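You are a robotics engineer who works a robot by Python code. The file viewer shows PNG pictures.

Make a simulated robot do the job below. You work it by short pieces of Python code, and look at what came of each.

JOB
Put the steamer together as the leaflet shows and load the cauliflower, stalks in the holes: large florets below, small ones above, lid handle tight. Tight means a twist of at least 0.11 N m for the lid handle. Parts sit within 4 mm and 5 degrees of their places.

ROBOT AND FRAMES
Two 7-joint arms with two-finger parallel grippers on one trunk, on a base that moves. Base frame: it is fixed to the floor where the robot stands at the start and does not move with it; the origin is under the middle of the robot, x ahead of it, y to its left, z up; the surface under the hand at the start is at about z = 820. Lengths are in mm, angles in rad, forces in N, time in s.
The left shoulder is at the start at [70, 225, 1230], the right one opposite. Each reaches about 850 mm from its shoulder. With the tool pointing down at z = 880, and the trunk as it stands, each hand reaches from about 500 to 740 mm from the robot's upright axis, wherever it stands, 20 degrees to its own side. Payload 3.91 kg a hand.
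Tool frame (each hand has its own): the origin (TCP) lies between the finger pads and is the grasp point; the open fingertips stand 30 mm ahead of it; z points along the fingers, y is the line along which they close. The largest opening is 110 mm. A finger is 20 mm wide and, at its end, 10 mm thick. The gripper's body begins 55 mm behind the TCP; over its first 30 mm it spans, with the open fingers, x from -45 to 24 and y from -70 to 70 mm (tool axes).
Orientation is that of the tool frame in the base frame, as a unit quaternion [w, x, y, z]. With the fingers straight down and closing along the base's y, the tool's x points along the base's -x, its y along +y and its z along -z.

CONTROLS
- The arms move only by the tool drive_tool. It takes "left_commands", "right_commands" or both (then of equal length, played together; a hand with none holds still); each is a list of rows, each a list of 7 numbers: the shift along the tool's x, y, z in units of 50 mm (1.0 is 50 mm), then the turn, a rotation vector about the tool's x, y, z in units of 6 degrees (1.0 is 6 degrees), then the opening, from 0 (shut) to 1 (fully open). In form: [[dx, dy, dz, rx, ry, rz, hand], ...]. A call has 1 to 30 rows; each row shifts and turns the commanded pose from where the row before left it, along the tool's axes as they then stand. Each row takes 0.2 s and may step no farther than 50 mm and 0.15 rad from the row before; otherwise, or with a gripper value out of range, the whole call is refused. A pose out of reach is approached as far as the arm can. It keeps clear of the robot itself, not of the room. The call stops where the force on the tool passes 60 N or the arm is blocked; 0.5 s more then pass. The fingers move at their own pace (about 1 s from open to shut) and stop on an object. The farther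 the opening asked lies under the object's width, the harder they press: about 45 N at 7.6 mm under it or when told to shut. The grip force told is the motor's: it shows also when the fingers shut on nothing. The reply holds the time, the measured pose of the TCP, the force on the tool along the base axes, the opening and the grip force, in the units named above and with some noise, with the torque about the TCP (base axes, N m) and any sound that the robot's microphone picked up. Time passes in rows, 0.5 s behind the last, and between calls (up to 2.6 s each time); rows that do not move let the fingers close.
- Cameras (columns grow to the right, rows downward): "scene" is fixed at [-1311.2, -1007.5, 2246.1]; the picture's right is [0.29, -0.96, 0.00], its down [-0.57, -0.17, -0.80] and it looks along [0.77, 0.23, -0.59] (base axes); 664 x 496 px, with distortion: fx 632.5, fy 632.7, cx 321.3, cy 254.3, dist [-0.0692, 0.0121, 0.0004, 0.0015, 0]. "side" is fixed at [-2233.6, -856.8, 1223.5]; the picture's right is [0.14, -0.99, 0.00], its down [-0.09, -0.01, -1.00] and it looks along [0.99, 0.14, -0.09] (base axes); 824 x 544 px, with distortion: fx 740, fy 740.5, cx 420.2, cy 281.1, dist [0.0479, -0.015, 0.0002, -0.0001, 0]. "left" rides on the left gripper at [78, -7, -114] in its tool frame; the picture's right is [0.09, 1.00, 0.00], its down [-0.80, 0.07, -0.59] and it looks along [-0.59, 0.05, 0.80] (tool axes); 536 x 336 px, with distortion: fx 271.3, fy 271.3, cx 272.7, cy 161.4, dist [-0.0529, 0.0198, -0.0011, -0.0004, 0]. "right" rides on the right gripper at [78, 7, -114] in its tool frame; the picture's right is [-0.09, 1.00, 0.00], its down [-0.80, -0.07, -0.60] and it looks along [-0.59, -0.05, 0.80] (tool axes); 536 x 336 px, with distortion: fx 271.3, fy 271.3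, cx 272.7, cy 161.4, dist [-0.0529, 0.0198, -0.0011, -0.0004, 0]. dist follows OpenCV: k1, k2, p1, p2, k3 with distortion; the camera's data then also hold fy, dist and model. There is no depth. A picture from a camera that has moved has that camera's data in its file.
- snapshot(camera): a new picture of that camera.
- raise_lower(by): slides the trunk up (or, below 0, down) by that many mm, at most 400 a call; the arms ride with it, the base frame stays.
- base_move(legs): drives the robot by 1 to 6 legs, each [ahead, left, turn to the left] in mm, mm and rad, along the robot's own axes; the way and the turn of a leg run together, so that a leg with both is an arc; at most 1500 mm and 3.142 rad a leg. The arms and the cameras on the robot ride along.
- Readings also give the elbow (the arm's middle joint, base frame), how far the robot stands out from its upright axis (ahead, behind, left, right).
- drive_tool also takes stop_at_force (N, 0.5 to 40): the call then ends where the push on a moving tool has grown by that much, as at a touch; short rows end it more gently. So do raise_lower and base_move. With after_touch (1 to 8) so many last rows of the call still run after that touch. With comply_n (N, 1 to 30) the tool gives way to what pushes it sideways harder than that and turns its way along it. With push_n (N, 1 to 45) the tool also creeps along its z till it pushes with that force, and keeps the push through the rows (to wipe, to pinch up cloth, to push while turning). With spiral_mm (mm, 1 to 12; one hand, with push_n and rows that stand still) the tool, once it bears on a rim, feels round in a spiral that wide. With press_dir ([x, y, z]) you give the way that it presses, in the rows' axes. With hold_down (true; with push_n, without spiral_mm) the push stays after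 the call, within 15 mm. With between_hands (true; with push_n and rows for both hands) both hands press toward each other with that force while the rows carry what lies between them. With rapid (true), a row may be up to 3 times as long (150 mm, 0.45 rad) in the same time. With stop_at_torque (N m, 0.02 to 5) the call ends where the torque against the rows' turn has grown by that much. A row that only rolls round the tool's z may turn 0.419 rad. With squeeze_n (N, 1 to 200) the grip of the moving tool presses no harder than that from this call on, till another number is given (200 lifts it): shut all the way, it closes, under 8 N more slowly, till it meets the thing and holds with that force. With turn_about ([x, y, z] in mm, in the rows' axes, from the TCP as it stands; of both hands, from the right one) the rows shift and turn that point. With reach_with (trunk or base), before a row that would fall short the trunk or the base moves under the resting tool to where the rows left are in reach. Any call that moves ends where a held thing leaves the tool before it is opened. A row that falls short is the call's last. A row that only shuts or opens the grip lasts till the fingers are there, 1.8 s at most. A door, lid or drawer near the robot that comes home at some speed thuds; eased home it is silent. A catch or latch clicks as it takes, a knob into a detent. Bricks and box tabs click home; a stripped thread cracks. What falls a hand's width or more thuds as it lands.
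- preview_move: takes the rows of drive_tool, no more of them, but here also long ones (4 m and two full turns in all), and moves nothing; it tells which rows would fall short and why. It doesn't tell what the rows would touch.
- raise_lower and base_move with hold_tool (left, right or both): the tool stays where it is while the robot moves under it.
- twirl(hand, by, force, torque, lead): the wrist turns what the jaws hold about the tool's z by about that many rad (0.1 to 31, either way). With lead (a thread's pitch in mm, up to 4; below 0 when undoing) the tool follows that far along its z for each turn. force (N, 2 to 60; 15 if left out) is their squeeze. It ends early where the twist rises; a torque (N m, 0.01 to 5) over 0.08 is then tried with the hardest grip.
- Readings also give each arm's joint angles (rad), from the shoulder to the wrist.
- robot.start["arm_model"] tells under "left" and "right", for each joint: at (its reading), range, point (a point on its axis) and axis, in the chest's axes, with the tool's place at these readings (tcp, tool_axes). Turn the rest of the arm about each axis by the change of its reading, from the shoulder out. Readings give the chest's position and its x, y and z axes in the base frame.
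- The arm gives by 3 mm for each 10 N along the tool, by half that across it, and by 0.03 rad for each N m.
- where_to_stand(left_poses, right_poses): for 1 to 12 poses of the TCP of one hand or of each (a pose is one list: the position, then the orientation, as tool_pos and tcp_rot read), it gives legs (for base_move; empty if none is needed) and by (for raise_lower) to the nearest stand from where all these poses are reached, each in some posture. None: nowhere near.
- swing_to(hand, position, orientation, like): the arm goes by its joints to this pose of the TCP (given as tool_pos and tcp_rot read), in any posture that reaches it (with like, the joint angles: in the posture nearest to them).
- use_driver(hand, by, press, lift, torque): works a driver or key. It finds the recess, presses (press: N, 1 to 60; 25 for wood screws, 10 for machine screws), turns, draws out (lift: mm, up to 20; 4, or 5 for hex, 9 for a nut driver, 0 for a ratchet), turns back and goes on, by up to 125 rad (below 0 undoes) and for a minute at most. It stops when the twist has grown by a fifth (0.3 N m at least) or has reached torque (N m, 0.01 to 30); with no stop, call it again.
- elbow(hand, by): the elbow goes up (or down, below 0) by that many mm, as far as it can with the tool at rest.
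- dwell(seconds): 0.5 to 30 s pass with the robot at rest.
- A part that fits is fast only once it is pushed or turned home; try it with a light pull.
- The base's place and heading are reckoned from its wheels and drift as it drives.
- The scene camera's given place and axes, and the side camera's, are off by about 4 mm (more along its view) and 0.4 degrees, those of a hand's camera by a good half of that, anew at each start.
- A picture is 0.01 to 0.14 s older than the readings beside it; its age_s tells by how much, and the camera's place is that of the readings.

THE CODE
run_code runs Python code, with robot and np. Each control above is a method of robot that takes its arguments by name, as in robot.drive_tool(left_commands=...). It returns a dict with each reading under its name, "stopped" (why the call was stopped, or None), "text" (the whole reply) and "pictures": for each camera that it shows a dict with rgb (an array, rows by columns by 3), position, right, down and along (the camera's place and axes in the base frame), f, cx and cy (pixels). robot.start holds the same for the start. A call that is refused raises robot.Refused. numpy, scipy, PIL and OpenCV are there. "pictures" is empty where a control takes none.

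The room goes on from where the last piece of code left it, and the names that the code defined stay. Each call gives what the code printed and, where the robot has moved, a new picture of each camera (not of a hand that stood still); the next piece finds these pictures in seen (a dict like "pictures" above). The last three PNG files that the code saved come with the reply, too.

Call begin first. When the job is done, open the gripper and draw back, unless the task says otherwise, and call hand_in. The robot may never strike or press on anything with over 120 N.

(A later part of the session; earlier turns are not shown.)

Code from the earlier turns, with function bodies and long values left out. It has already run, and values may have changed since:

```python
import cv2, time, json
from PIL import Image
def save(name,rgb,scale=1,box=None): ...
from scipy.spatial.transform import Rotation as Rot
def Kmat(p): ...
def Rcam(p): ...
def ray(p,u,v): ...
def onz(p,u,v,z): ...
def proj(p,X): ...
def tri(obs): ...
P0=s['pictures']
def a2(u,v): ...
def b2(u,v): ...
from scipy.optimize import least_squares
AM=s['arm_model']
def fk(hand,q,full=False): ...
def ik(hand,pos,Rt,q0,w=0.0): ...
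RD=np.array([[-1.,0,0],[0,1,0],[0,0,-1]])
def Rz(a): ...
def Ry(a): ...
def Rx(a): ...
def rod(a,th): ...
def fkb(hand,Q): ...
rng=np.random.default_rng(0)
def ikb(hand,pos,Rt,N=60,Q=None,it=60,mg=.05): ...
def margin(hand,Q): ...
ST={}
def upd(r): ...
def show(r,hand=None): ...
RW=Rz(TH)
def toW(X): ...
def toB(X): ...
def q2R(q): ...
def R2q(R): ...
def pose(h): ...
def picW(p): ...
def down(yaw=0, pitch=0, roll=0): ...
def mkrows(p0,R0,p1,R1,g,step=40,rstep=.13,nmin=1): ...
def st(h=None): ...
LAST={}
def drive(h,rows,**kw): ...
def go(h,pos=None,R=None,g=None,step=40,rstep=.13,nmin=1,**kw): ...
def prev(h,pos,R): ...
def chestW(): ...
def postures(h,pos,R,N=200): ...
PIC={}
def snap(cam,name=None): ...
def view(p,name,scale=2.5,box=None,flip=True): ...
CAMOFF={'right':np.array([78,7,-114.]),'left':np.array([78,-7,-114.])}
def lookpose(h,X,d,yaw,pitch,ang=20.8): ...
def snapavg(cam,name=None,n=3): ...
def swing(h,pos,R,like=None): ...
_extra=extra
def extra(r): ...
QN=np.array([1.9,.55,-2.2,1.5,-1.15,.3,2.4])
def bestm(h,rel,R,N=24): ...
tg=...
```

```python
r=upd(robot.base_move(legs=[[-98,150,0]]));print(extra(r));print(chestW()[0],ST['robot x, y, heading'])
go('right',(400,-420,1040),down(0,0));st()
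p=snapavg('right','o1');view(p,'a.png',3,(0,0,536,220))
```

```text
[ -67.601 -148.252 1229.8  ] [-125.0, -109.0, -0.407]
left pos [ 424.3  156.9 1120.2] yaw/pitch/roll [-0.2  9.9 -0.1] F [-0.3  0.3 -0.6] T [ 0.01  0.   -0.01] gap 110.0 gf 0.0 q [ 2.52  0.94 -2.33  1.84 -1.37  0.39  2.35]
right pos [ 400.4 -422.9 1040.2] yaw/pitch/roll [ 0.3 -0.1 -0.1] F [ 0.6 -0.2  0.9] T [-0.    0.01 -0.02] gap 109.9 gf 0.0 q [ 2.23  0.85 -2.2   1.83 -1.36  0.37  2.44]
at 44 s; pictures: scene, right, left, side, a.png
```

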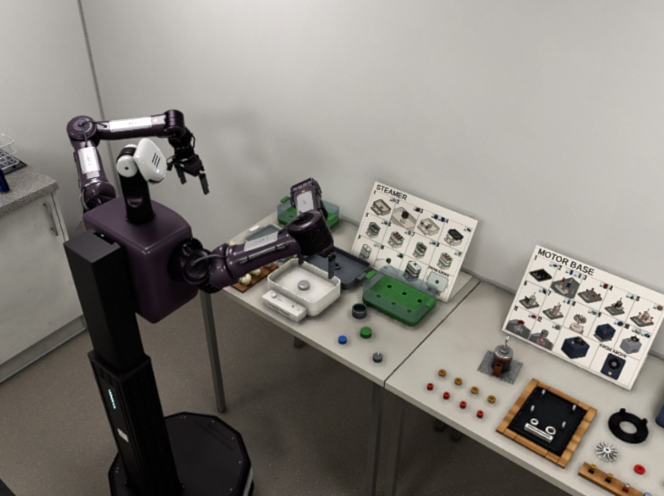

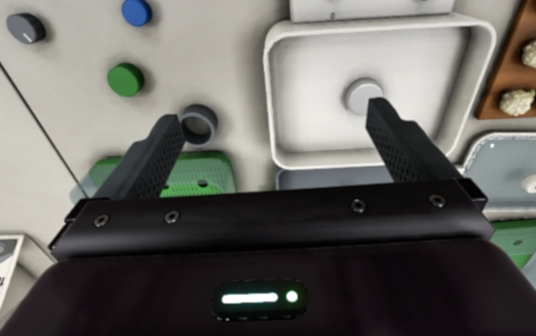

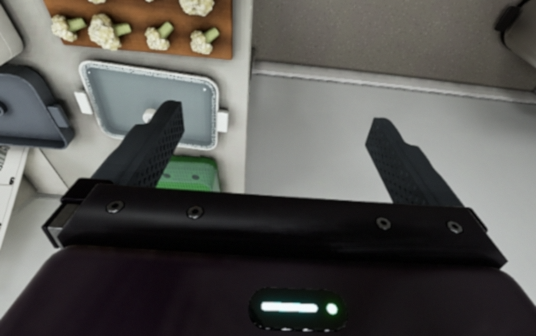

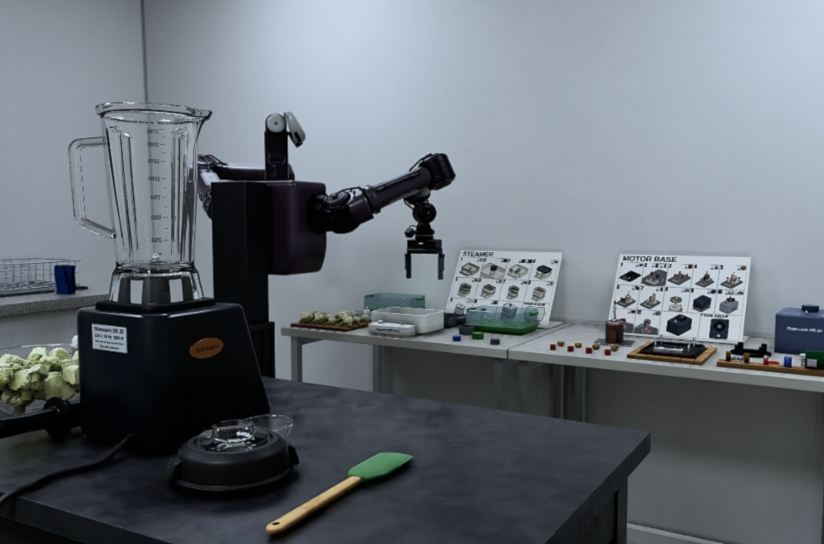

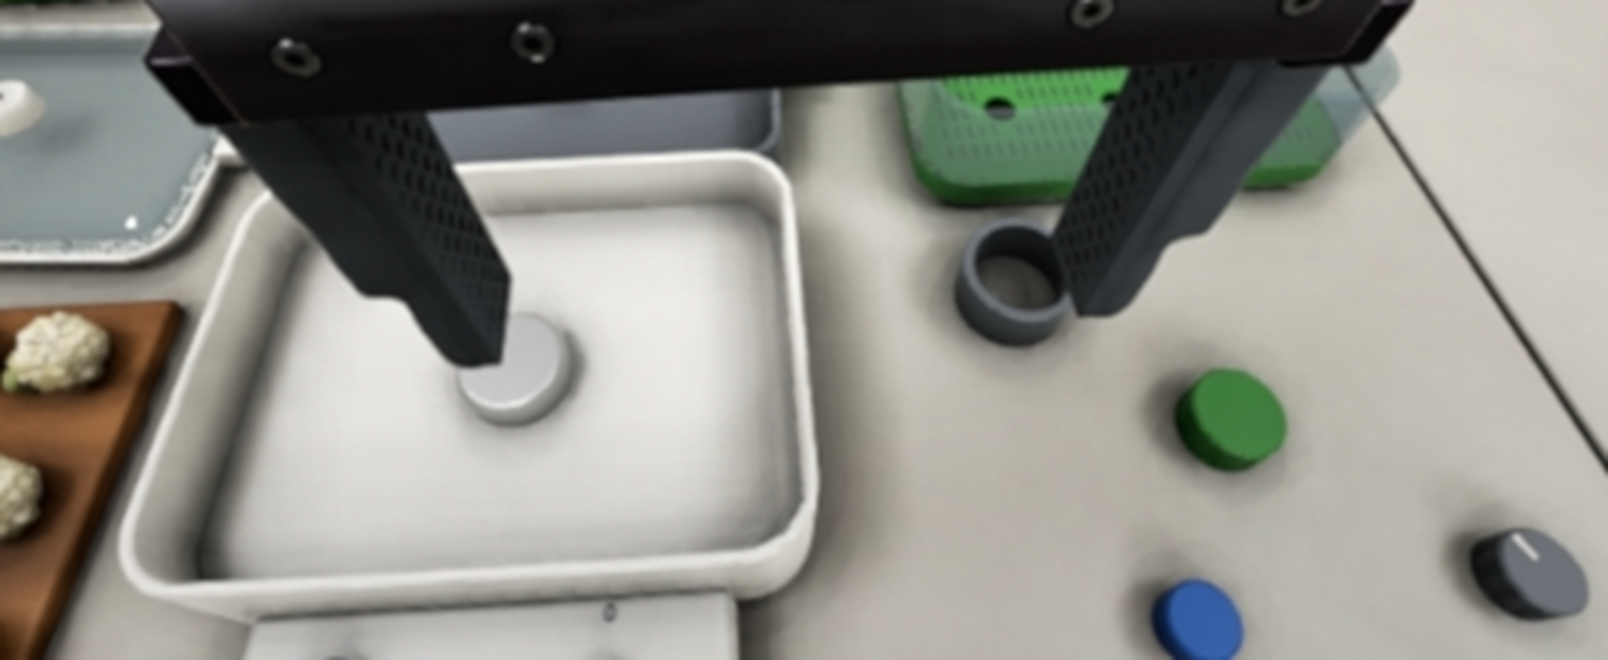

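```python
def settle(h,pos,R,tol=.6,n=3):
    for i in range(n):
        go(h,pos,R)
        p,R1=pose(h)
        if np.linalg.norm(p-pos)<tol: break
def tile(names,fn,cols=2,scale=1.5,box=(0,0,536,210)):
    ims=[Image.fromarray(PIC[n]['rgb']).crop(box) for n in names]
    w,h=int(ims[0].width*scale),int(ims[0].height*scale)
    out=Image.new('RGB',(w*cols,h*((len(ims)+cols-1)//cols)))
    for i,im in enumerate(ims): out.paste(im.resize((w,h),Image.LANCZOS).rotate(180),((i%cols)*w,(i//cols)*h))
    out.save(fn)
X=(385,-615,835);cal=[]
for i,(d,yaw,pt) in enumerate([(290,-20,0),(230,0,0),(300,45,0),(230,90,0),(300,135,0),(240,180,0),(300,180,-10),(260,90,-15)]):
    p,R=lookpose('right',X,d,yaw,pt);go('right',p,R);st('right')
    snapavg('right','c%d'%i);cal.append('c%d'%i)
tile(cal,'a.png')
```

```text
right pos [ 360.7 -604.5  988. ] yaw/pitch/roll [-20.3  -0.1   0.3] F [-0.4 -0.4 -0.7] T [0.04 0.02 0.  ] gap 109.9 gf 0.0 q [ 2.32  1.27 -2.4   1.69 -1.43  0.19  2.25]
right pos [ 380.4 -614.   938.7] yaw/pitch/roll [ 0.1  0.  -0.2] F [ 0.4 -0.1  0.9] T [-0.   -0.02 -0.02] gap 109.9 gf 0.1 q [ 2.08  1.21 -2.32  1.57 -1.3   0.17  1.88]
right pos [ 363.4 -633.9 1004.2] yaw/pitch/roll [45.1  0.1 -0.1] F [0.5 0.  0. ] T [ 0.    0.   -0.01] gap 109.9 gf 0.1 q [ 2.34  1.28 -2.39  1.6  -1.48  0.2   1.01]
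right pos [ 388.  -618.7  935.3] yaw/pitch/roll [90.1 -0.1  0.2] F [ 0.2 -0.2  0.1] T [-0.02  0.   -0.01] gap 109.9 gf 0.1 q [ 2.04  1.19 -2.3   1.53 -1.29  0.18  0.28]
right pos [ 404.  -635.9 1003.1] yaw/pitch/roll [134.8   0.1  -0.3] F [-0.3 -0.4  0. ] T [-0.01  0.03  0.02] gap 109.9 gf 0.0 q [ 2.21  1.13 -2.35  1.43 -1.41  0.28 -0.58]
right pos [ 392.9 -615.4  943.6] yaw/pitch/roll [179.8  -0.1   0.3] F [-0.3  0.3 -1.3] T [0.01 0.   0.  ] gap 109.9 gf 0.0 q [ 2.08  1.17 -2.32  1.53 -1.3   0.2  -1.26]
right pos [ 383.2 -616.  1004.8] yaw/pitch/roll [179.8  -9.9  -0.1] F [ 0.1  0.3 -0.5] T [ 0.    0.02 -0.04] gap 109.9 gf 0.0 q [ 2.26  1.39 -2.24  1.71 -1.4   0.07 -1.28]
right pos [ 384.9 -594.2  960.9] yaw/pitch/roll [ 90.2 -15.1   0. ] F [ 0.5  0.3 -0.4] T [0.01 0.01 0.  ] gap 109.9 gf 0.0 q [ 2.05  1.11 -2.23  1.7  -1.45 -0.05  0.51]
at 59 s; pictures: scene, right, side, a.png
```

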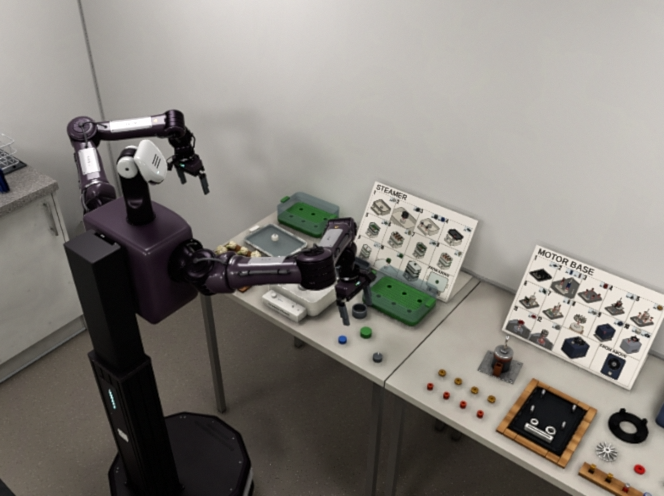

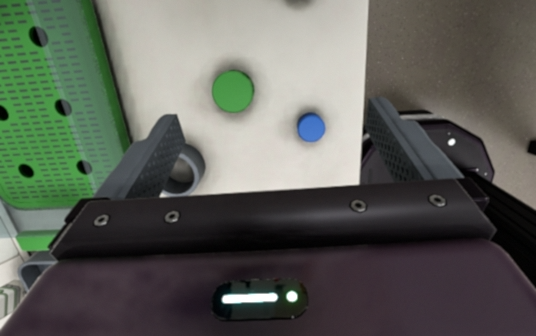

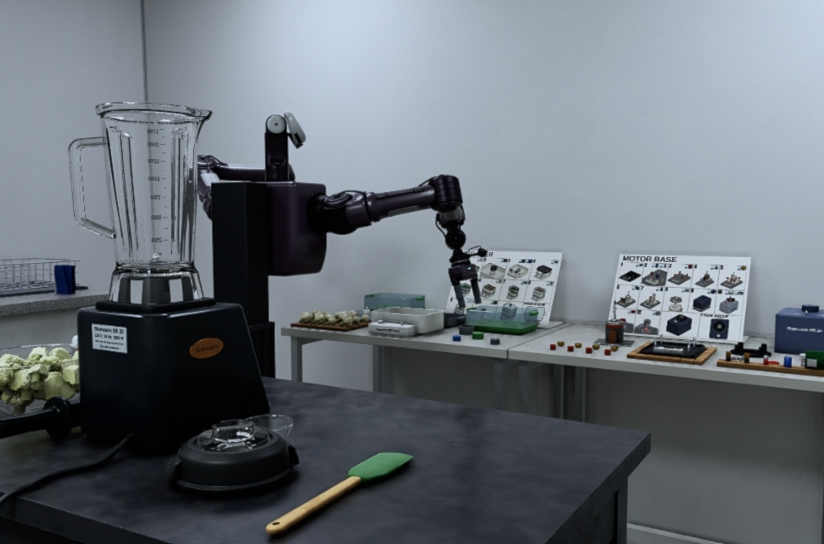

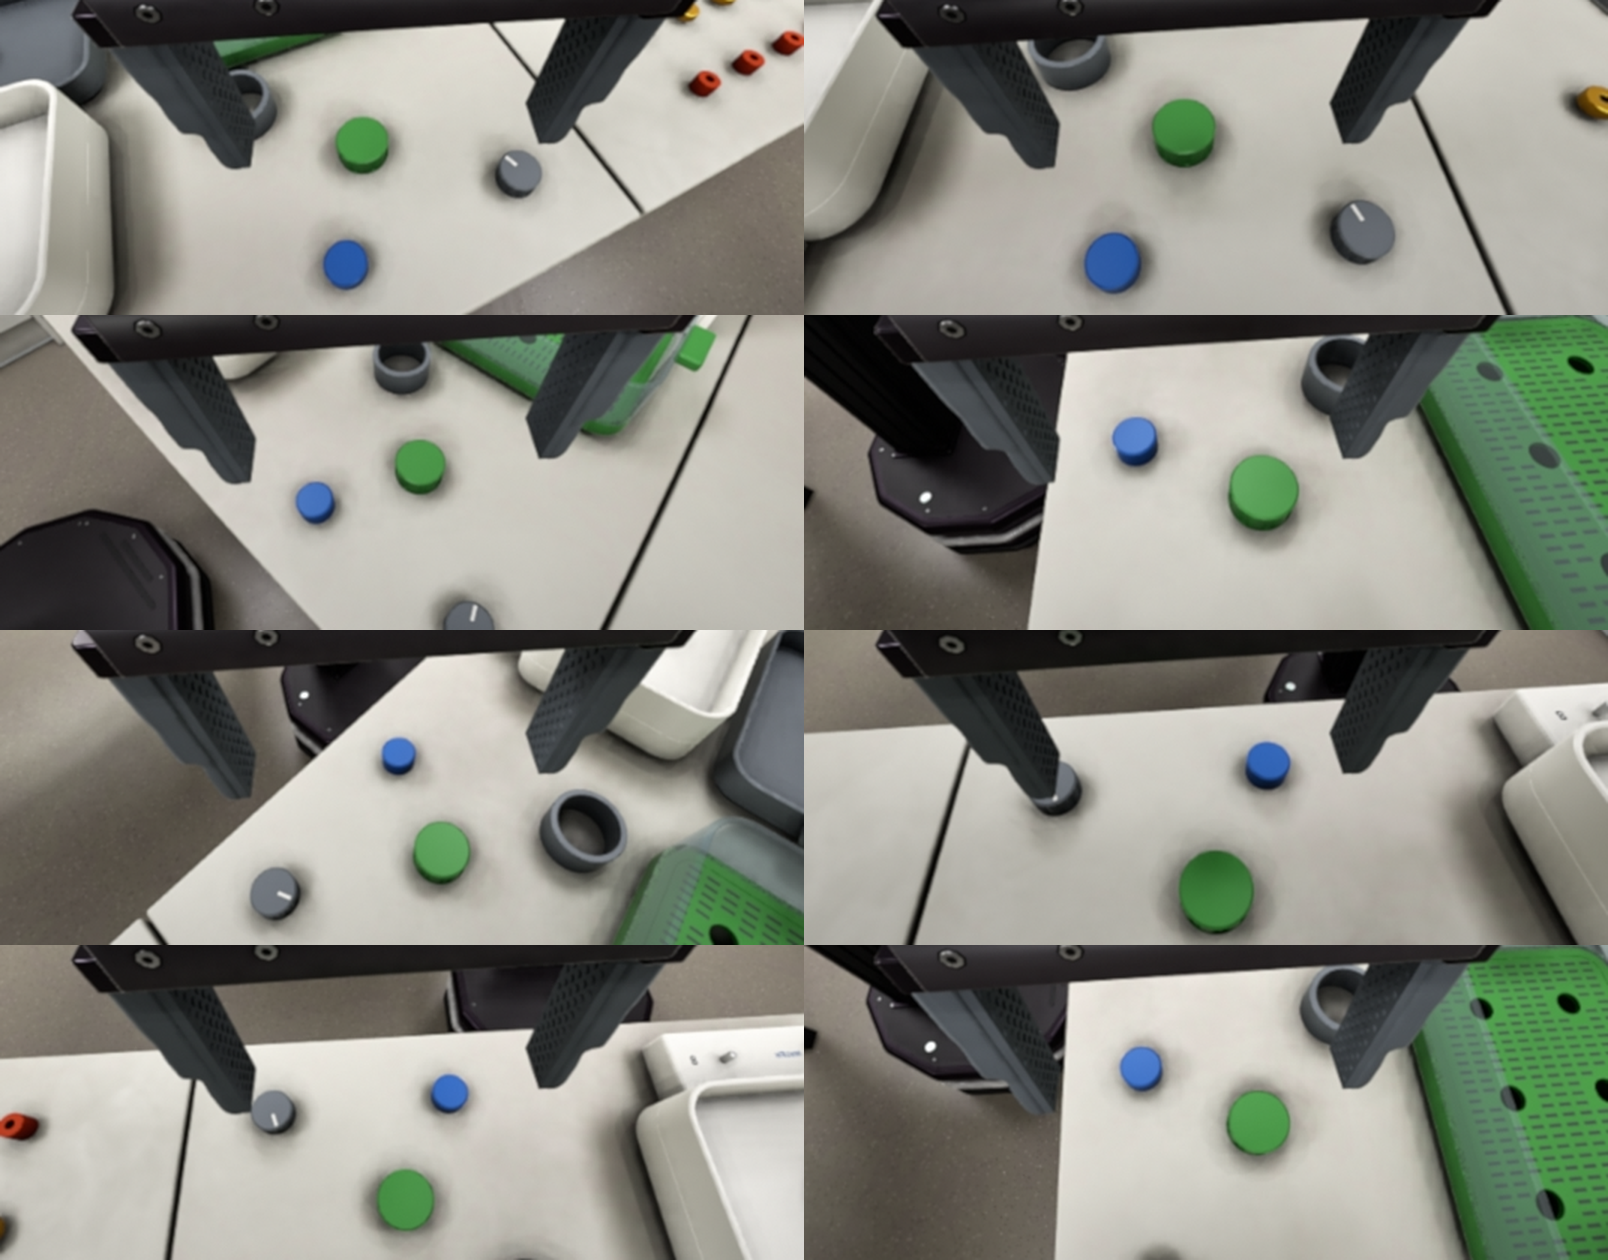

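```python
from scipy import ndimage as ndi
CAL={'right':np.zeros(6),'left':np.zeros(6)}
def cp(p,c=None):
    if c is None: c=CAL.get(p.get('cam'),np.zeros(6))
    R=Rcam(p);R2=R@Rot.from_rotvec(np.radians(c[3:])).as_matrix();q=dict(p)
    q['position']=p['position']+R@c[:3];q['right'],q['down'],q['along']=R2.T;q['cam']=None
    return q
def circ(u,v,z,r,n=40,a0=0,a1=360):
    a=np.radians(np.linspace(a0,a1,n,endpoint=False))
    return np.c_[u+r*np.cos(a),v+r*np.sin(a),np.full(n,z)],np.c_[-np.sin(a),np.cos(a),np.zeros(n)]
MASK={}
def mkmask(polys):
    m=np.ones((336,536),np.uint8)
    for P in polys: cv2.fillPoly(m,[np.array(P,np.int32)],0)
    m=cv2.erode(m,np.ones((7,7),np.uint8),borderValue=0);return m
MASK['right']=mkmask([[(0,336),(0,300),(45,245),(78,198),(95,195),(135,142),(145,138),(163,114),(178,113),(187,142),(160,196),(392,184),(365,128),(368,98),(385,97),(403,120),(418,122),(460,178),(474,178),(497,235),(536,280),(536,336)]])
MASK['left']=mkmask([[(0,336),(0,310),(40,228),(77,179),(92,178),(133,125),(148,122),(165,100),(182,101),(185,132),(157,186),(390,199),(364,145),(373,117),(388,117),(407,143),(420,147),(465,206),(480,208),(510,265),(536,300),(536,336)]])
def edges(p,P,T,k=3,mask=None,pol=0,chan=None,ming=3):
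    a=proj(p,P);b=proj(p,P+.2*T);t=b-a;t/=np.linalg.norm(t,axis=1,keepdims=True)+1e-12;n=np.c_[t[:,1],-t[:,0]]
    ss=np.arange(-k-1,k+1.01,.25);img=p['rgb'].astype(float)
    if chan is not None: img=(img@np.array(chan,float))[...,None]
    S=a[:,None]+ss[None,:,None]*n[:,None]
    prof=np.mean([np.stack([ndi.map_coordinates(img[...,c],[S[...,1]+o*t[:,None,1],S[...,0]+o*t[:,None,0]],order=1,mode='nearest') for c in range(img.shape[2])],-1) for o in(-.7,0,.7)],0)
    g=ndi.gaussian_filter1d(prof,2.5,axis=1,order=1)*4
    G=np.linalg.norm(g,axis=2) if pol==0 else pol*g.mean(2)
    G=G[:,4:-4];s2=ss[4:-4];i=G.argmax(1);N=np.arange(len(G));ok=(i>0)&(i<len(s2)-1)&(G[N,i]>ming)
    i=np.clip(i,1,len(s2)-2);y0,y1,y2=G[N,i-1],G[N,i],G[N,i+1]
    off=s2[i]+.25*.5*(y0-y2)/np.minimum(y0-2*y1+y2,-1e-9)
    e=a+np.clip(off,-k,k)[:,None]*n;H,W_=p['rgb'].shape[:2]
    ok&=(a[:,0]>3)&(a[:,0]<W_-4)&(a[:,1]>3)&(a[:,1]<H-4)&(((P-p['position'])@p['along'])>20)
    if mask is not None: ok&=mask[np.clip(a[:,1].astype(int),0,H-1),np.clip(a[:,0].astype(int),0,W_-1)]>0
    return e,n,ok
def fit(names,model,x0,ks=(5,3,2,2),cal=None,prior=None,verbose=True,usemask=True):
    # model(x,p)-> list of (P,T,opts); cal = camera name to calibrate along
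    x=np.array(x0,float);nx=len(x);c=CAL[cal].copy() if cal else np.zeros(0)
    def pc(n,c): return cp(PIC[n],c if cal and PIC[n]['cam']==cal else None)
    for k in ks:
        obs=[]
        for n in names:
            p=pc(n,c);m=PIC[n].get('mask',MASK.get(PIC[n]['cam']) if usemask else None);o=[]
            for P,T,opt in model(x,p):
                opt=dict(opt);vis=opt.pop('vis',True)
                e,nn,ok=edges(p,P,T,k,m,**opt);o.append((e,nn,ok&vis))
            obs.append(o)
        def res(z,split=False):
            out=[]
            for n,o in zip(names,obs):
                p=pc(n,z[nx:]);M=model(z[:nx],p);A=proj(p,np.concatenate([m_[0] for m_ in M]))
                e=np.concatenate([q[0] for q in o]);nn=np.concatenate([q[1] for q in o]);ok=np.concatenate([q[2] for q in o])
                out.append(((A-e)*nn).sum(1)[ok])
            if split: return out
            if prior is not None: out.append((z[:nx]-np.array(x0))/np.array(prior))
            if cal: out.append(z[nx:]/np.array([2,2,2,.25,.25,.25]))
            return np.concatenate(out)
        r=least_squares(res,np.r_[x,c],loss='soft_l1',f_scale=.4);x=r.x[:nx];c=r.x[nx:]
    if verbose: print('rms',[(len(o),round(float(np.sqrt(np.mean(o**2))),2) if len(o) else None) for o in res(r.x,True)])
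    return (x,c) if cal else x
def overlay(names,model,x,fn,scale=4,pad=14,cols=3,size=500):
    ims=[]
    for n in names:
        p=cp(PIC[n]);A=np.concatenate([proj(p,m[0]) for m in model(x,p)])
        lo=np.maximum(A.min(0)-pad,0).astype(int);hi=np.minimum(A.max(0)+pad,[535,335]).astype(int)
        if (hi-lo).min()<5: continue
        sc_=size/max(hi-lo);im=cv2.resize(p['rgb'][lo[1]:hi[1],lo[0]:hi[0]],None,fx=sc_,fy=sc_,interpolation=cv2.INTER_CUBIC)
        for a in A: cv2.circle(im,tuple(((a-lo+.5)*sc_-.5).round().astype(int).tolist()),1,(255,0,0),-1)
        ims.append(Image.fromarray(im).rotate(180))
    cols=min(cols,len(ims));h=max(i.height for i in ims)
    out=Image.new('RGB',(size*cols,h*((len(ims)+cols-1)//cols)))
    for i,im in enumerate(ims): out.paste(im,((i%cols)*size,(i//cols)*h))
    out.save(fn)
def T2(n,i,u,v,cols=2,sc_=1.5):  # tile coords -> pixel
    return PIC[n],536-(u-(i%cols)*804)/sc_-.5,210-(v-(i//cols)*315)/sc_-.5
g=tri([T2('c0',0,362,141),T2('c1',1,1184,128),T2('c3',3,1263,486),T2('c5',5,1216,886)]);print(g)
b=tri([T2('c0',0,346,263),T2('c1',1,1112,260),T2('c3',3,1135,436),T2('c5',5,1268,761)]);print(b)
k=tri([T2('c0',0,520,171),T2('c1',1,1365,229),T2('c4',4,273,891),T2('c6',6,272,1110)]);print(k)
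def mk(x,p): return [(*circ(*x[0:4]),{}),(*circ(*x[4:8]),{}),(*circ(*x[8:12]),{})]
x0=[*g[0],19,*b[0],14,*k[0],15]
x=fit(cal,mk,x0);print(x)
x,c=fit(cal,mk,x,cal='right');print(x,c)
```

```text
(array([ 425.202, -608.879,  830.57 ]), [0.5, 0.5, 0.7, 0.7])
(array([ 353.12 , -567.027,  825.923]), [0.2, 0.7, 1.2, 0.9])
(array([ 357.464, -702.917,  825.124]), [0.6, 0.5, 1.0, 1.2])
rms [(117, 0.64), (115, 0.92), (93, 0.73), (76, 0.85), (115, 0.7), (88, 0.96), (107, 1.16), (43, 1.3)]
[ 426.869 -608.833  829.143   19.955  353.12  -566.524  823.877   14.302  357.115 -703.018  827.529   15.235]
rms [(117, 0.65), (117, 0.9), (93, 0.58), (76, 0.9), (119, 0.79), (91, 0.9), (108, 0.65), (71, 0.76)]
[ 425.417 -609.174  842.526   19.36   353.742 -567.853  837.652   13.843  357.567 -700.342  840.865   14.842] [ 1.058  4.125 -3.823 -0.339 -0.213 -0.04 ]
at 59 s; pictures: none, as the robot has not moved
```

```python
CAL['right']=c
overlay(cal,lambda x,p:mk(x,p)[:2],x,'a.png',size=400,cols=4)
for i in range(4):
    p=snap('right');print(p['position'],p['along'],p['right'])
for i in range(3):
    upd(robot.dwell(seconds=.5));print(ST['right_tool_pos'],ST['right_tcp_rot'])
for n in cal:
    p=PIC[n];t,R=p['tool'];print(n,R.T@(p['position']-t),R.T@p['along'])
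```

```text
[ 378.924 -641.61  1091.5  ] [ 0.052  0.365 -0.93 ] [-0.996  0.081 -0.024]
[ 378.924 -641.61  1091.5  ] [ 0.052  0.365 -0.93 ] [-0.996  0.081 -0.024]
[ 378.924 -641.61  1091.5  ] [ 0.052  0.365 -0.93 ] [-0.996  0.081 -0.024]
[ 378.924 -641.61  1091.5  ] [ 0.052  0.365 -0.93 ] [-0.996  0.081 -0.024]
[129.4, -696.0, 960.9] [-0.108, -0.554, 0.822, -0.074]
[129.4, -696.0, 960.9] [-0.108, -0.554, 0.822, -0.074]
[129.3, -696.0, 960.9] [-0.108, -0.554, 0.822, -0.074]
c0 [  77.15     6.458 -113.698] [-0.594 -0.053  0.803]
c1 [  75.553    6.955 -112.887] [-0.59  -0.053  0.805]
c2 [  77.981    6.243 -112.237] [-0.594 -0.052  0.803]
c3 [  78.07     6.817 -111.402] [-0.593 -0.053  0.804]
c4 [  78.773    6.158 -112.772] [-0.592 -0.051  0.804]
c5 [  78.8      5.941 -112.874] [-0.593 -0.054  0.804]
c6 [  77.136    7.443 -112.606] [-0.593 -0.053  0.803]
c7 [  79.765    6.179 -113.768] [-0.594 -0.054  0.803]
at 61 s; pictures: scene, side, a.png
```

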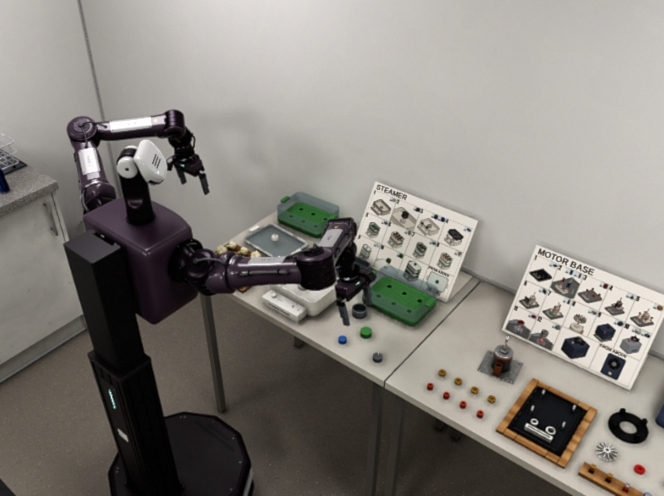

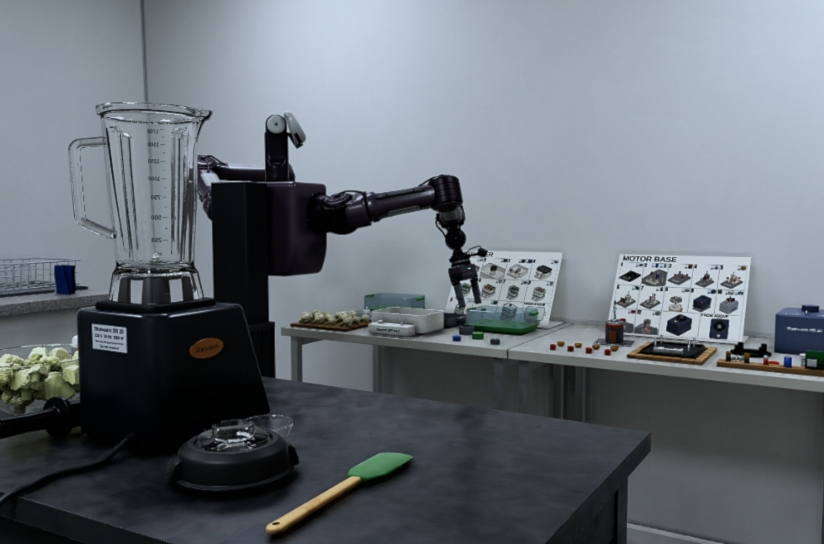

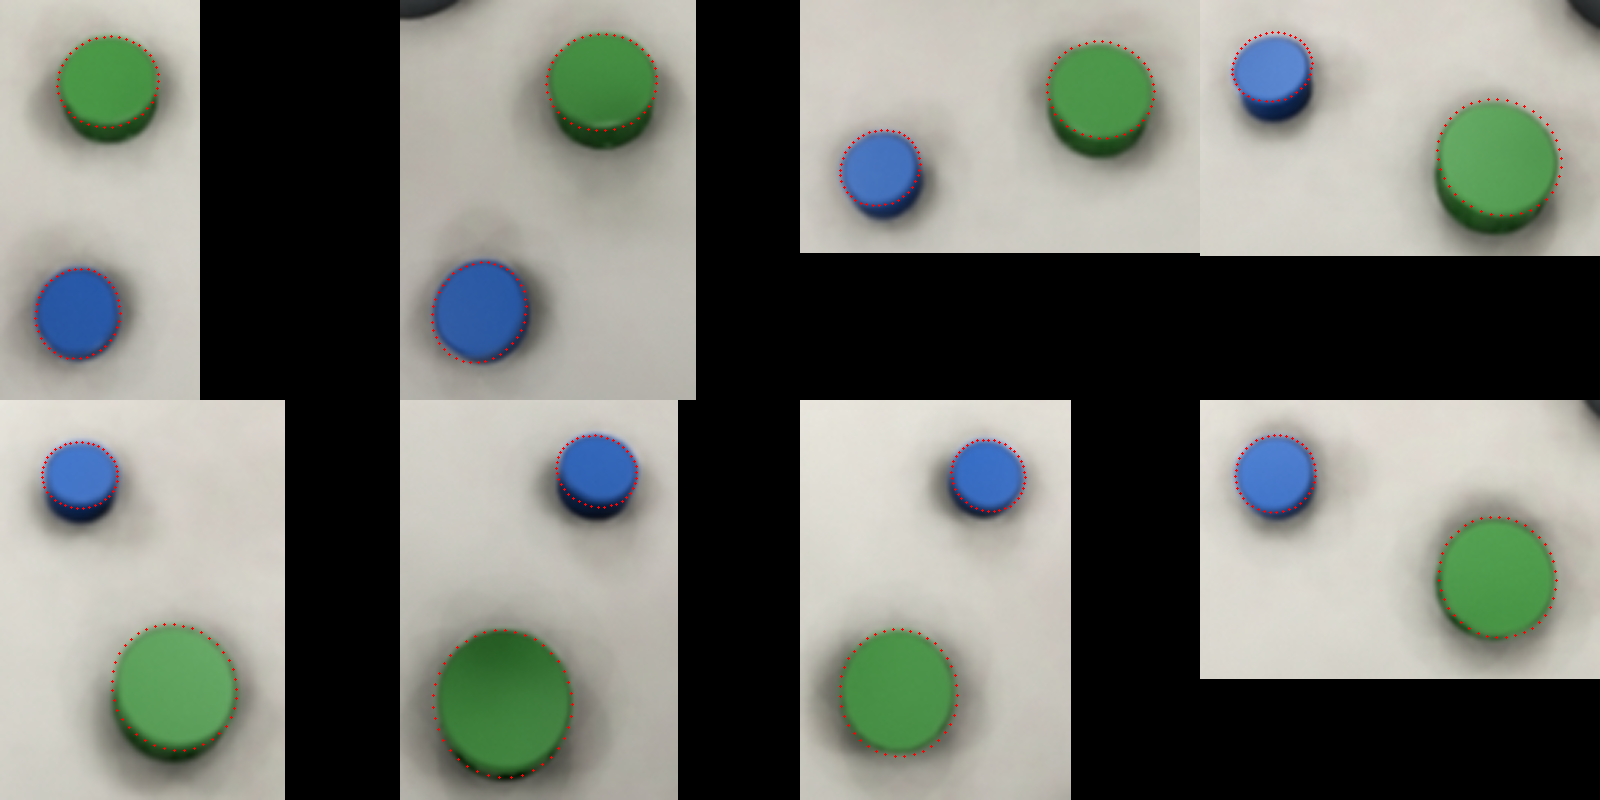

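```python
Rrel=Rot.from_matrix([PIC[n]['tool'][1].T@Rcam(PIC[n]) for n in cal]).mean().as_matrix();print(Rrel)
for n in cal:
    p=dict(PIC[n]);t,R=p['tool'];p['position']=t+R@np.array([78,7,-114.]);p['right'],p['down'],p['along']=(R@Rrel).T;PIC[n+'t']=p
    print(n,np.degrees(Rot.from_matrix(Rrel.T@R.T@Rcam(PIC[n])).as_rotvec()))
xt,ct=fit([n+'t' for n in cal],mk,x,cal='right');print(xt,ct)
x2,c2=fit(cal,mk,x,cal='right');print(x2,c2)
# per-view offsets of the features
for sfx,xx,cc in(('',x2,c2),('t',xt,ct)):
    CAL['right']=cc
    for n in cal:
        d=fit([n+sfx],lambda d,p:mk(xx+np.tile([d[0],d[1],0,0],3),p),[0,0],verbose=False);print(n+sfx,d)
```

```text
[[-0.088 -0.801 -0.593]
 [ 0.996 -0.07  -0.053]
 [ 0.001 -0.595  0.804]]
c0 [-0.074  0.017  0.016]
c1 [ 0.167 -0.002  0.094]
c2 [-0.066  0.047 -0.023]
c3 [-0.01  -0.031  0.095]
c4 [0.074 0.083 0.024]
c5 [-0.001 -0.075  0.015]
c6 [-0.026  0.005 -0.182]
c7 [-0.064 -0.043 -0.039]
rms [(118, 0.7), (113, 0.67), (90, 0.74), (79, 0.61), (107, 0.96), (94, 0.98), (110, 0.66), (73, 1.15)]
[ 424.561 -609.248  844.9     19.212  353.5   -567.837  839.892   13.781  356.416 -699.256  843.412   14.728] [ 0.289  2.903 -3.066 -0.695 -0.15   0.195]
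rms [(117, 0.64), (118, 0.92), (92, 0.59), (76, 0.9), (118, 0.79), (89, 0.88), (108, 0.65), (71, 0.76)]
[ 425.374 -609.184  842.527   19.34   353.795 -567.879  837.495   13.863  357.588 -700.228  840.896   14.835] [ 1.12   4.111 -3.545 -0.326 -0.227 -0.04 ]
c0 [ 0.115 -0.007]
c1 [0.689 0.031]
c2 [-0.345 -0.068]
c3 [-0.762 -0.425]
c4 [0.389 0.517]
c5 [-0.451  0.685]
c6 [-0.061 -0.292]
c7 [-0.236 -0.057]
c0t [-0.08   0.525]
c1t [-0.255 -0.461]
c2t [0.294 0.496]
c3t [0.044 0.083]
c4t [-0.119  1.292]
c5t [-0.575 -0.635]
c6t [ 0.586 -0.158]
c7t [-0.75   1.554]
at 61 s; pictures: none, as the robot has not moved
```

```python
CAL['right']=c2
def look(h,name,X,d,yaw,pt,ang=20.8,roll=0):
    p,R=lookpose(h,X,d,yaw,pt,ang)
    r=go(h,p,R);pp,_=pose(h)
    if np.linalg.norm(pp-p)>6: print(name,'short',(pp-p).round())
    return snapavg(h,name,2)
look('right','r0',(492,-532,845),230,90,0)
look('right','r1',(492,-532,845),240,20,0)
go('right',(470,-420,1000),down(20))
look('right','h0',(475,-300,850),260,20,0)
look('right','h1',(475,-300,850),260,100,0)
look('right','p0',(365,-300,865),230,100,0)
look('right','p1',(365,-300,865),220,20,0);st('right')
tile(['r0','r1','h0','h1','p0','p1'],'a.png')
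view(PIC['p1'],'b.png',5,(130,0,420,170))
```

```text
h1 short [7. 0. 1.]
right pos [ 365.  -302.3  958.6] yaw/pitch/roll [20.   0.2 -0.2] F [0.2 0.3 0.5] T [ 0.   -0.01  0.03] gap 109.9 gf 0.0 q [ 1.9   0.65 -2.    1.95 -1.26  0.15  2.48]
at 75 s; pictures: scene, right, side, a.png, b.png
```

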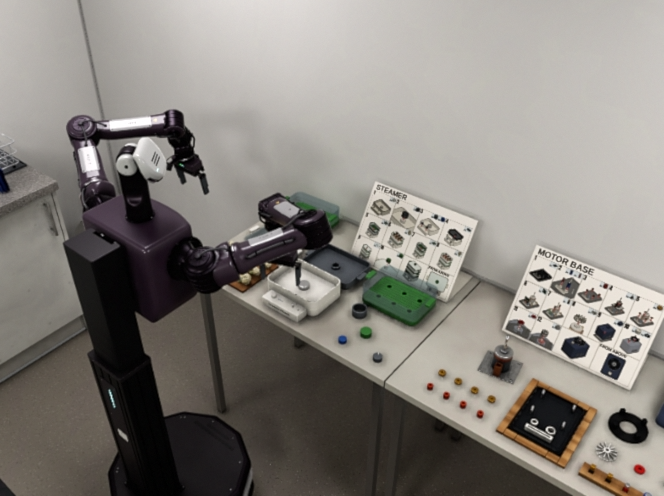

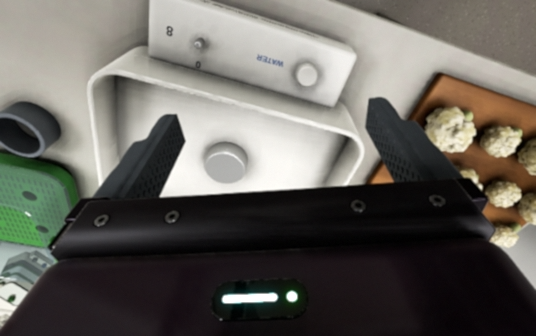

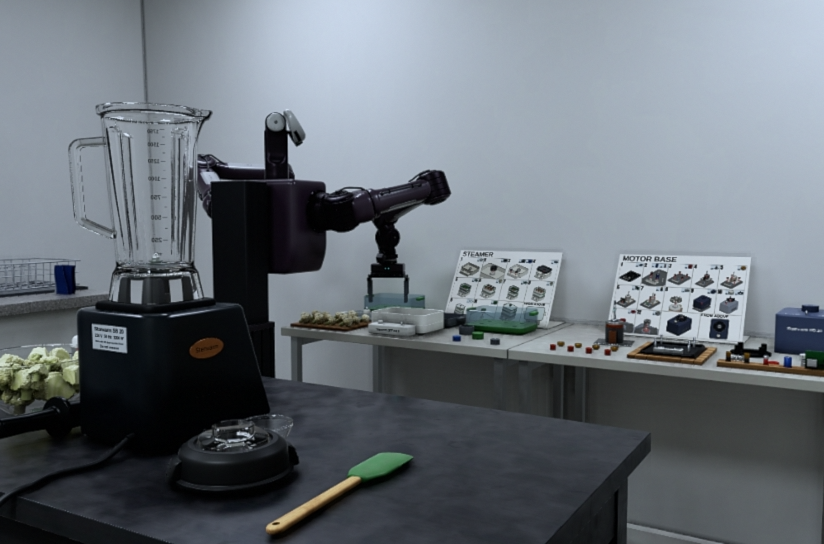

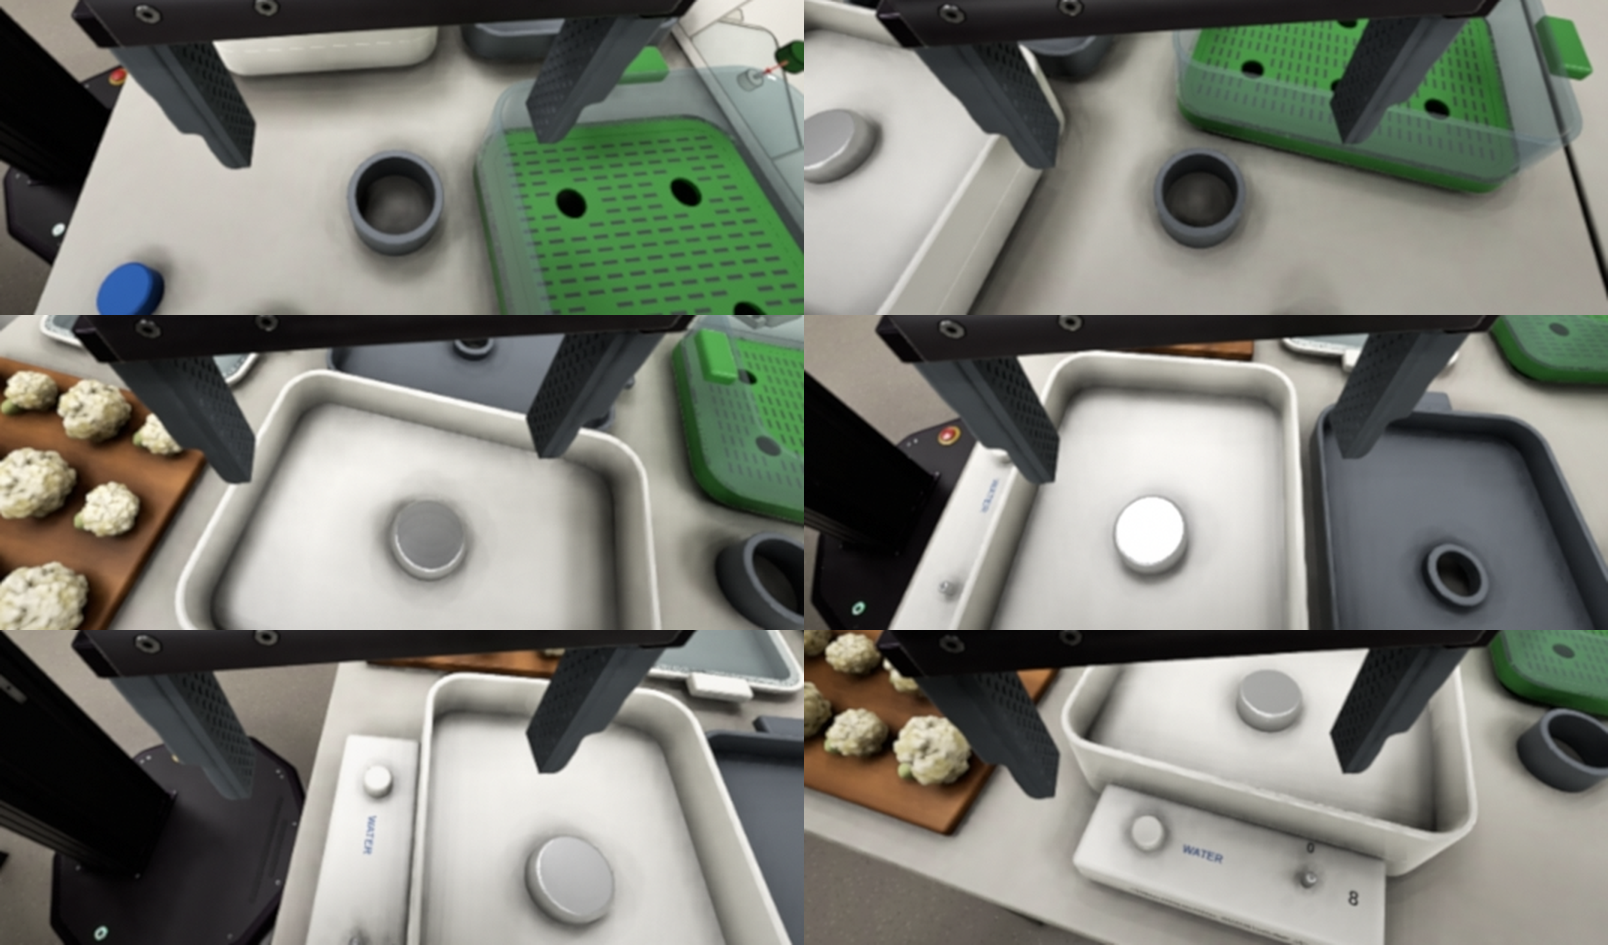

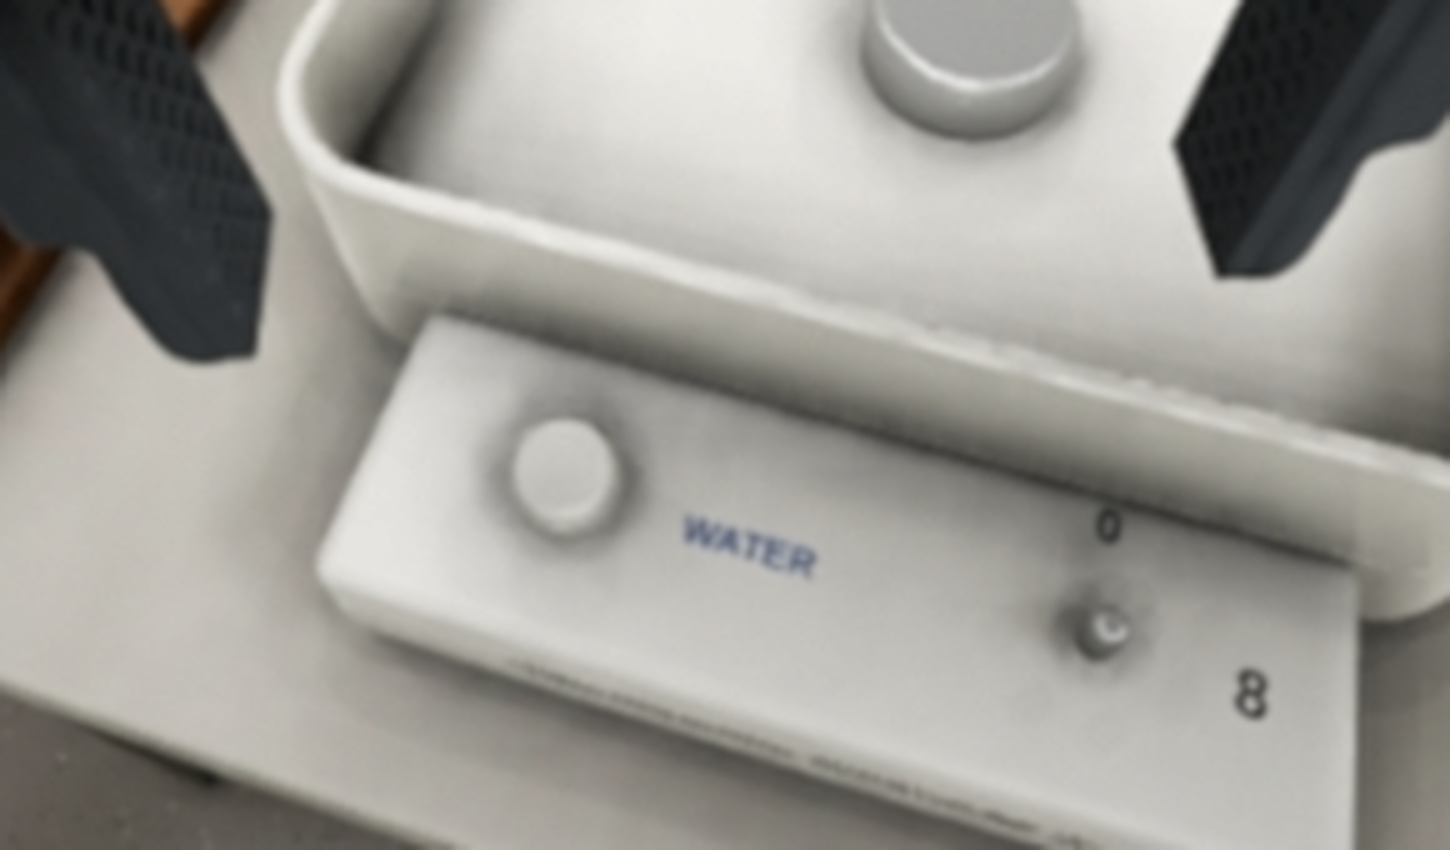

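```python
def TT(n,i,u,v): 
    p,a,b=T2(n,i,u,v);return cp(p),a,b
ring=tri([TT('r0',0,396,197),TT('r1',1,1200,192),TT('c4',4,586,826)]);print('ring',ring)
heat=tri([TT('h0',2,429,535),TT('h1',3,1150,530),TT('p0',4,572,876),TT('p1',5,1270,695)]);print('heater',heat)
stub=tri([TT('p0',4,376,779),TT('p1',5,1147,831)]);print('stub',stub)
shaft=tri([TT('h1',3,945,586),TT('p1',5,1310,877),TT('c6',6,723,1058)]);print('shaft',shaft)
def mring(x,p): return [(*circ(x[0],x[1],x[2],x[3]),{}),(*circ(x[0],x[1],x[2],x[4]),{})]
xr=fit(['r0','r1','c4','c2'],mring,[*ring[0],27,22],ks=(2,2,1.5));print(xr)
overlay(['r0','r1','c4','c2'],mring,xr,'a.png',size=400,cols=4)
def mc(x,p): return [(*circ(*x),{})]
xh=fit(['h0','h1','p0','p1'],mc,[*heat[0],21],ks=(3,2,1.5));print(xh)
overlay(['h0','h1','p0','p1'],mc,xh,'b.png',size=400,cols=4)
def rrect(u,v,z,yaw,a,b,r,n=14,nc=5):
    P=[];T=[]
    for k,(sx,sy) in enumerate([(1,1),(-1,1),(-1,-1),(1,-1)]):
        c_=np.array([sx*(a-r),sy*(b-r)])
        for t in np.radians(90*k+np.linspace(0,90,nc+2)[1:-1]): P.append(c_+r*np.array([np.cos(t),np.sin(t)]));T.append([-np.sin(t),np.cos(t)])
        t=np.radians(90*k+90);nrm=np.array([np.cos(t),np.sin(t)]);tg_=np.array([-np.sin(t),np.cos(t)]);L=2*((a if k%2==0 else b)-r)
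        for s_ in np.linspace(0,1,n): P.append(c_+r*nrm+tg_*L*s_);T.append(tg_)
    R=Rz(np.radians(yaw));P=np.c_[np.array(P),np.zeros(len(P))]@R.T+[u,v,z];T=np.c_[np.array(T),np.zeros(len(T))]@R.T
    return P,T
print('rim corner',tri([TT('h0',2,303,376),TT('h1',3,1283,373),TT('p0',4,668,695)]), tri([TT('h1',3,1062,362),TT('p0',4,437,684),TT('p1',5,1070,730)]))
print(onz(cp(PIC['p1']),*T2('p1',5,1462,825)[1:],885),onz(cp(PIC['h0']),*T2('h0',2,630,448)[1:],885))
```

```text
ring (array([ 494.151, -535.447,  849.96 ]), [0.2, 0.1, 0.1])
heater (array([ 457.109, -323.975,  874.406]), [1.9, 1.6, 0.7, 1.7])
stub (array([ 354.649, -276.486,  867.009]), [0.3, 0.3])
shaft (array([ 352.22 , -361.905,  863.961]), [3.4, 2.3, 3.1])
rms [(76, 0.39), (80, 0.37), (79, 0.39), (35, 0.82)]
[ 494.192 -535.145  853.943   25.824   21.285]
rms [(34, 0.65), (34, 0.73), (32, 0.96), (30, 0.88)]
[ 457.632 -324.623  874.709   20.446]
rim corner (array([ 527.539, -223.644,  897.036]), [2.7, 1.4, 3.2]) (array([ 385.393, -226.848,  897.968]), [0.5, 0.8, 0.6])
[ 390.992 -427.388  885.   ] [ 537.168 -432.141  885.   ]
at 75 s; pictures: a.png, b.png
```

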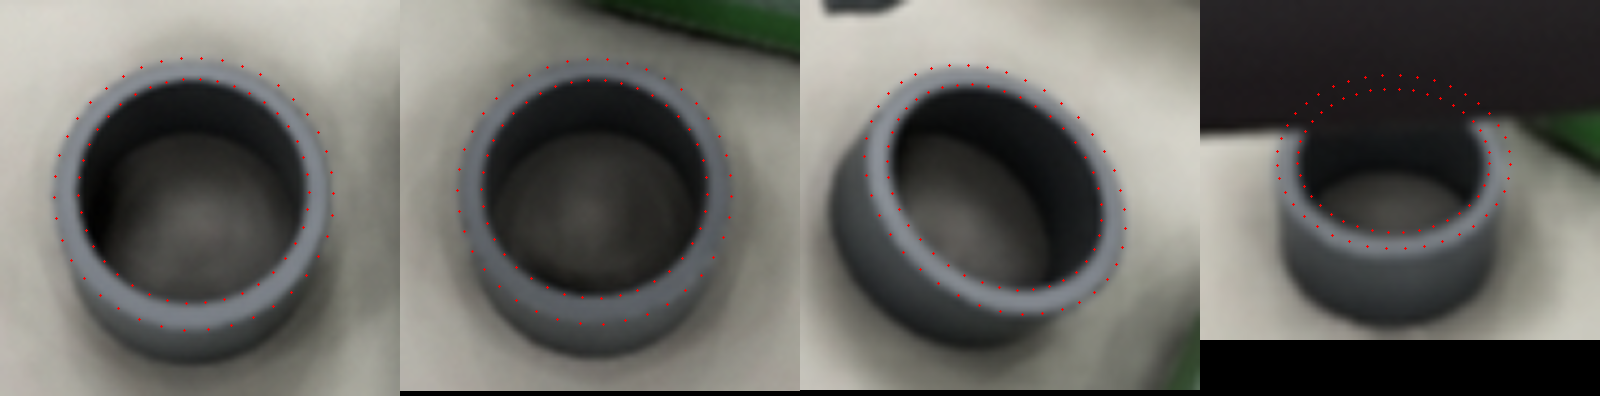

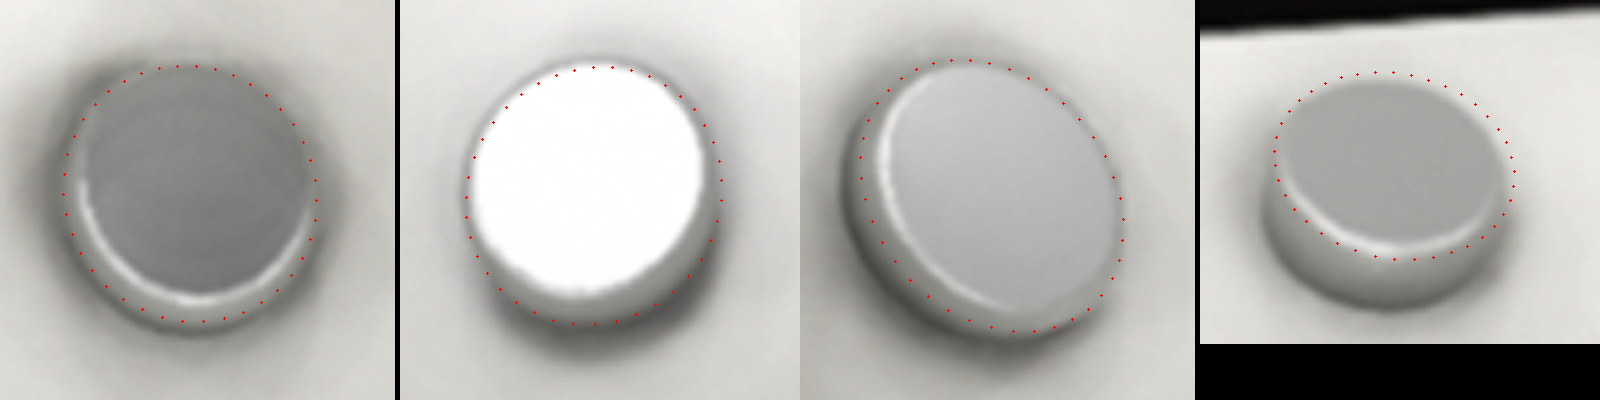

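```python
RREL={'right':Rrel}
def toolcam(h,rgb=None):
    p=dict(P0[h]);p['position']=CAMOFF[h].copy();p['right'],p['down'],p['along']=RREL[h].T;p['cam']=h
    if rgb is not None: p['rgb']=rgb
    return p
tips=np.array([(10,-55,30),(-10,-55,30),(10,55,30),(-10,55,30)],float)
tc=toolcam('right');print(proj(tc,tips));print(proj(cp(tc),tips))
im=np.mean([PIC[n]['rgb'].astype(float) for n in ['h0','h1','p0','c1','c5','r1','leaf_a','leaf2_a']],0).astype(np.uint8)
def marks(rgb,sets,box,scale):
    a=cv2.resize(rgb[box[1]:box[3],box[0]:box[2]],None,fx=scale,fy=scale,interpolation=cv2.INTER_CUBIC)
    for A,col in sets:
        for q in np.atleast_2d(A): cv2.circle(a,tuple(((q-box[:2]+.5)*scale-.5).round().astype(int).tolist()),3,col,-1)
    return a
S_=[(proj(tc,tips),(255,0,0)),(proj(cp(tc),tips),(0,255,0))]
Image.fromarray(np.hstack([marks(im,S_,(140,85,210,165),10),marks(im,S_,(345,85,415,165),10)])).save('a.png')
go('right',(400,-600,980),down(20));go('right',(425,-690,880),down(0),g=0.0)
r=go('right',(425,-690,835),down(0),step=2,stop_at_force=3);st('right')
upd(robot.dwell(seconds=.6));st('right')
p=snapavg('right','touch');view(p,'b.png',4,(130,0,420,200))
go('right',(425,-690,900),down(0));st('right')
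```

```text
[[178.513 115.853]
 [187.637 144.188]
 [367.138 100.651]
 [363.417 131.006]]
[[179.862 108.472]
 [188.782 136.609]
 [364.43   93.341]
 [361.001 123.533]]
  >> stopped in row 16 (right hand): the force on the tool changed by as much as was asked; the commanded pose now lies on the row's line, as far along as the tool got
right pos [ 430.  -689.   849.7] yaw/pitch/roll [-0.1 -0.1  0.1] F [0.7 0.9 0.8] T [ 0.01 -0.01 -0.02] gap 0.0 gf 30.9 q [ 1.63  1.   -2.18  1.   -1.1   0.32  1.63]
right pos [ 430.  -689.2  849.7] yaw/pitch/roll [-0.1 -0.1  0.1] F [-0.2  0.5  0.8] T [0.04 0.04 0.01] gap 0.0 gf 31.2 q [ 1.63  1.   -2.18  1.   -1.1   0.32  1.63]
right pos [ 423.5 -690.5  901.3] yaw/pitch/roll [-0.2  0.1 -0.3] F [-0.1  0.5  0.1] T [ 0.   -0.03  0.  ] gap 0.0 gf 31.2 q [ 1.76  1.07 -2.16  1.09 -1.23  0.26  1.6 ]
at 86 s; pictures: scene, right, side, a.png, b.png
```

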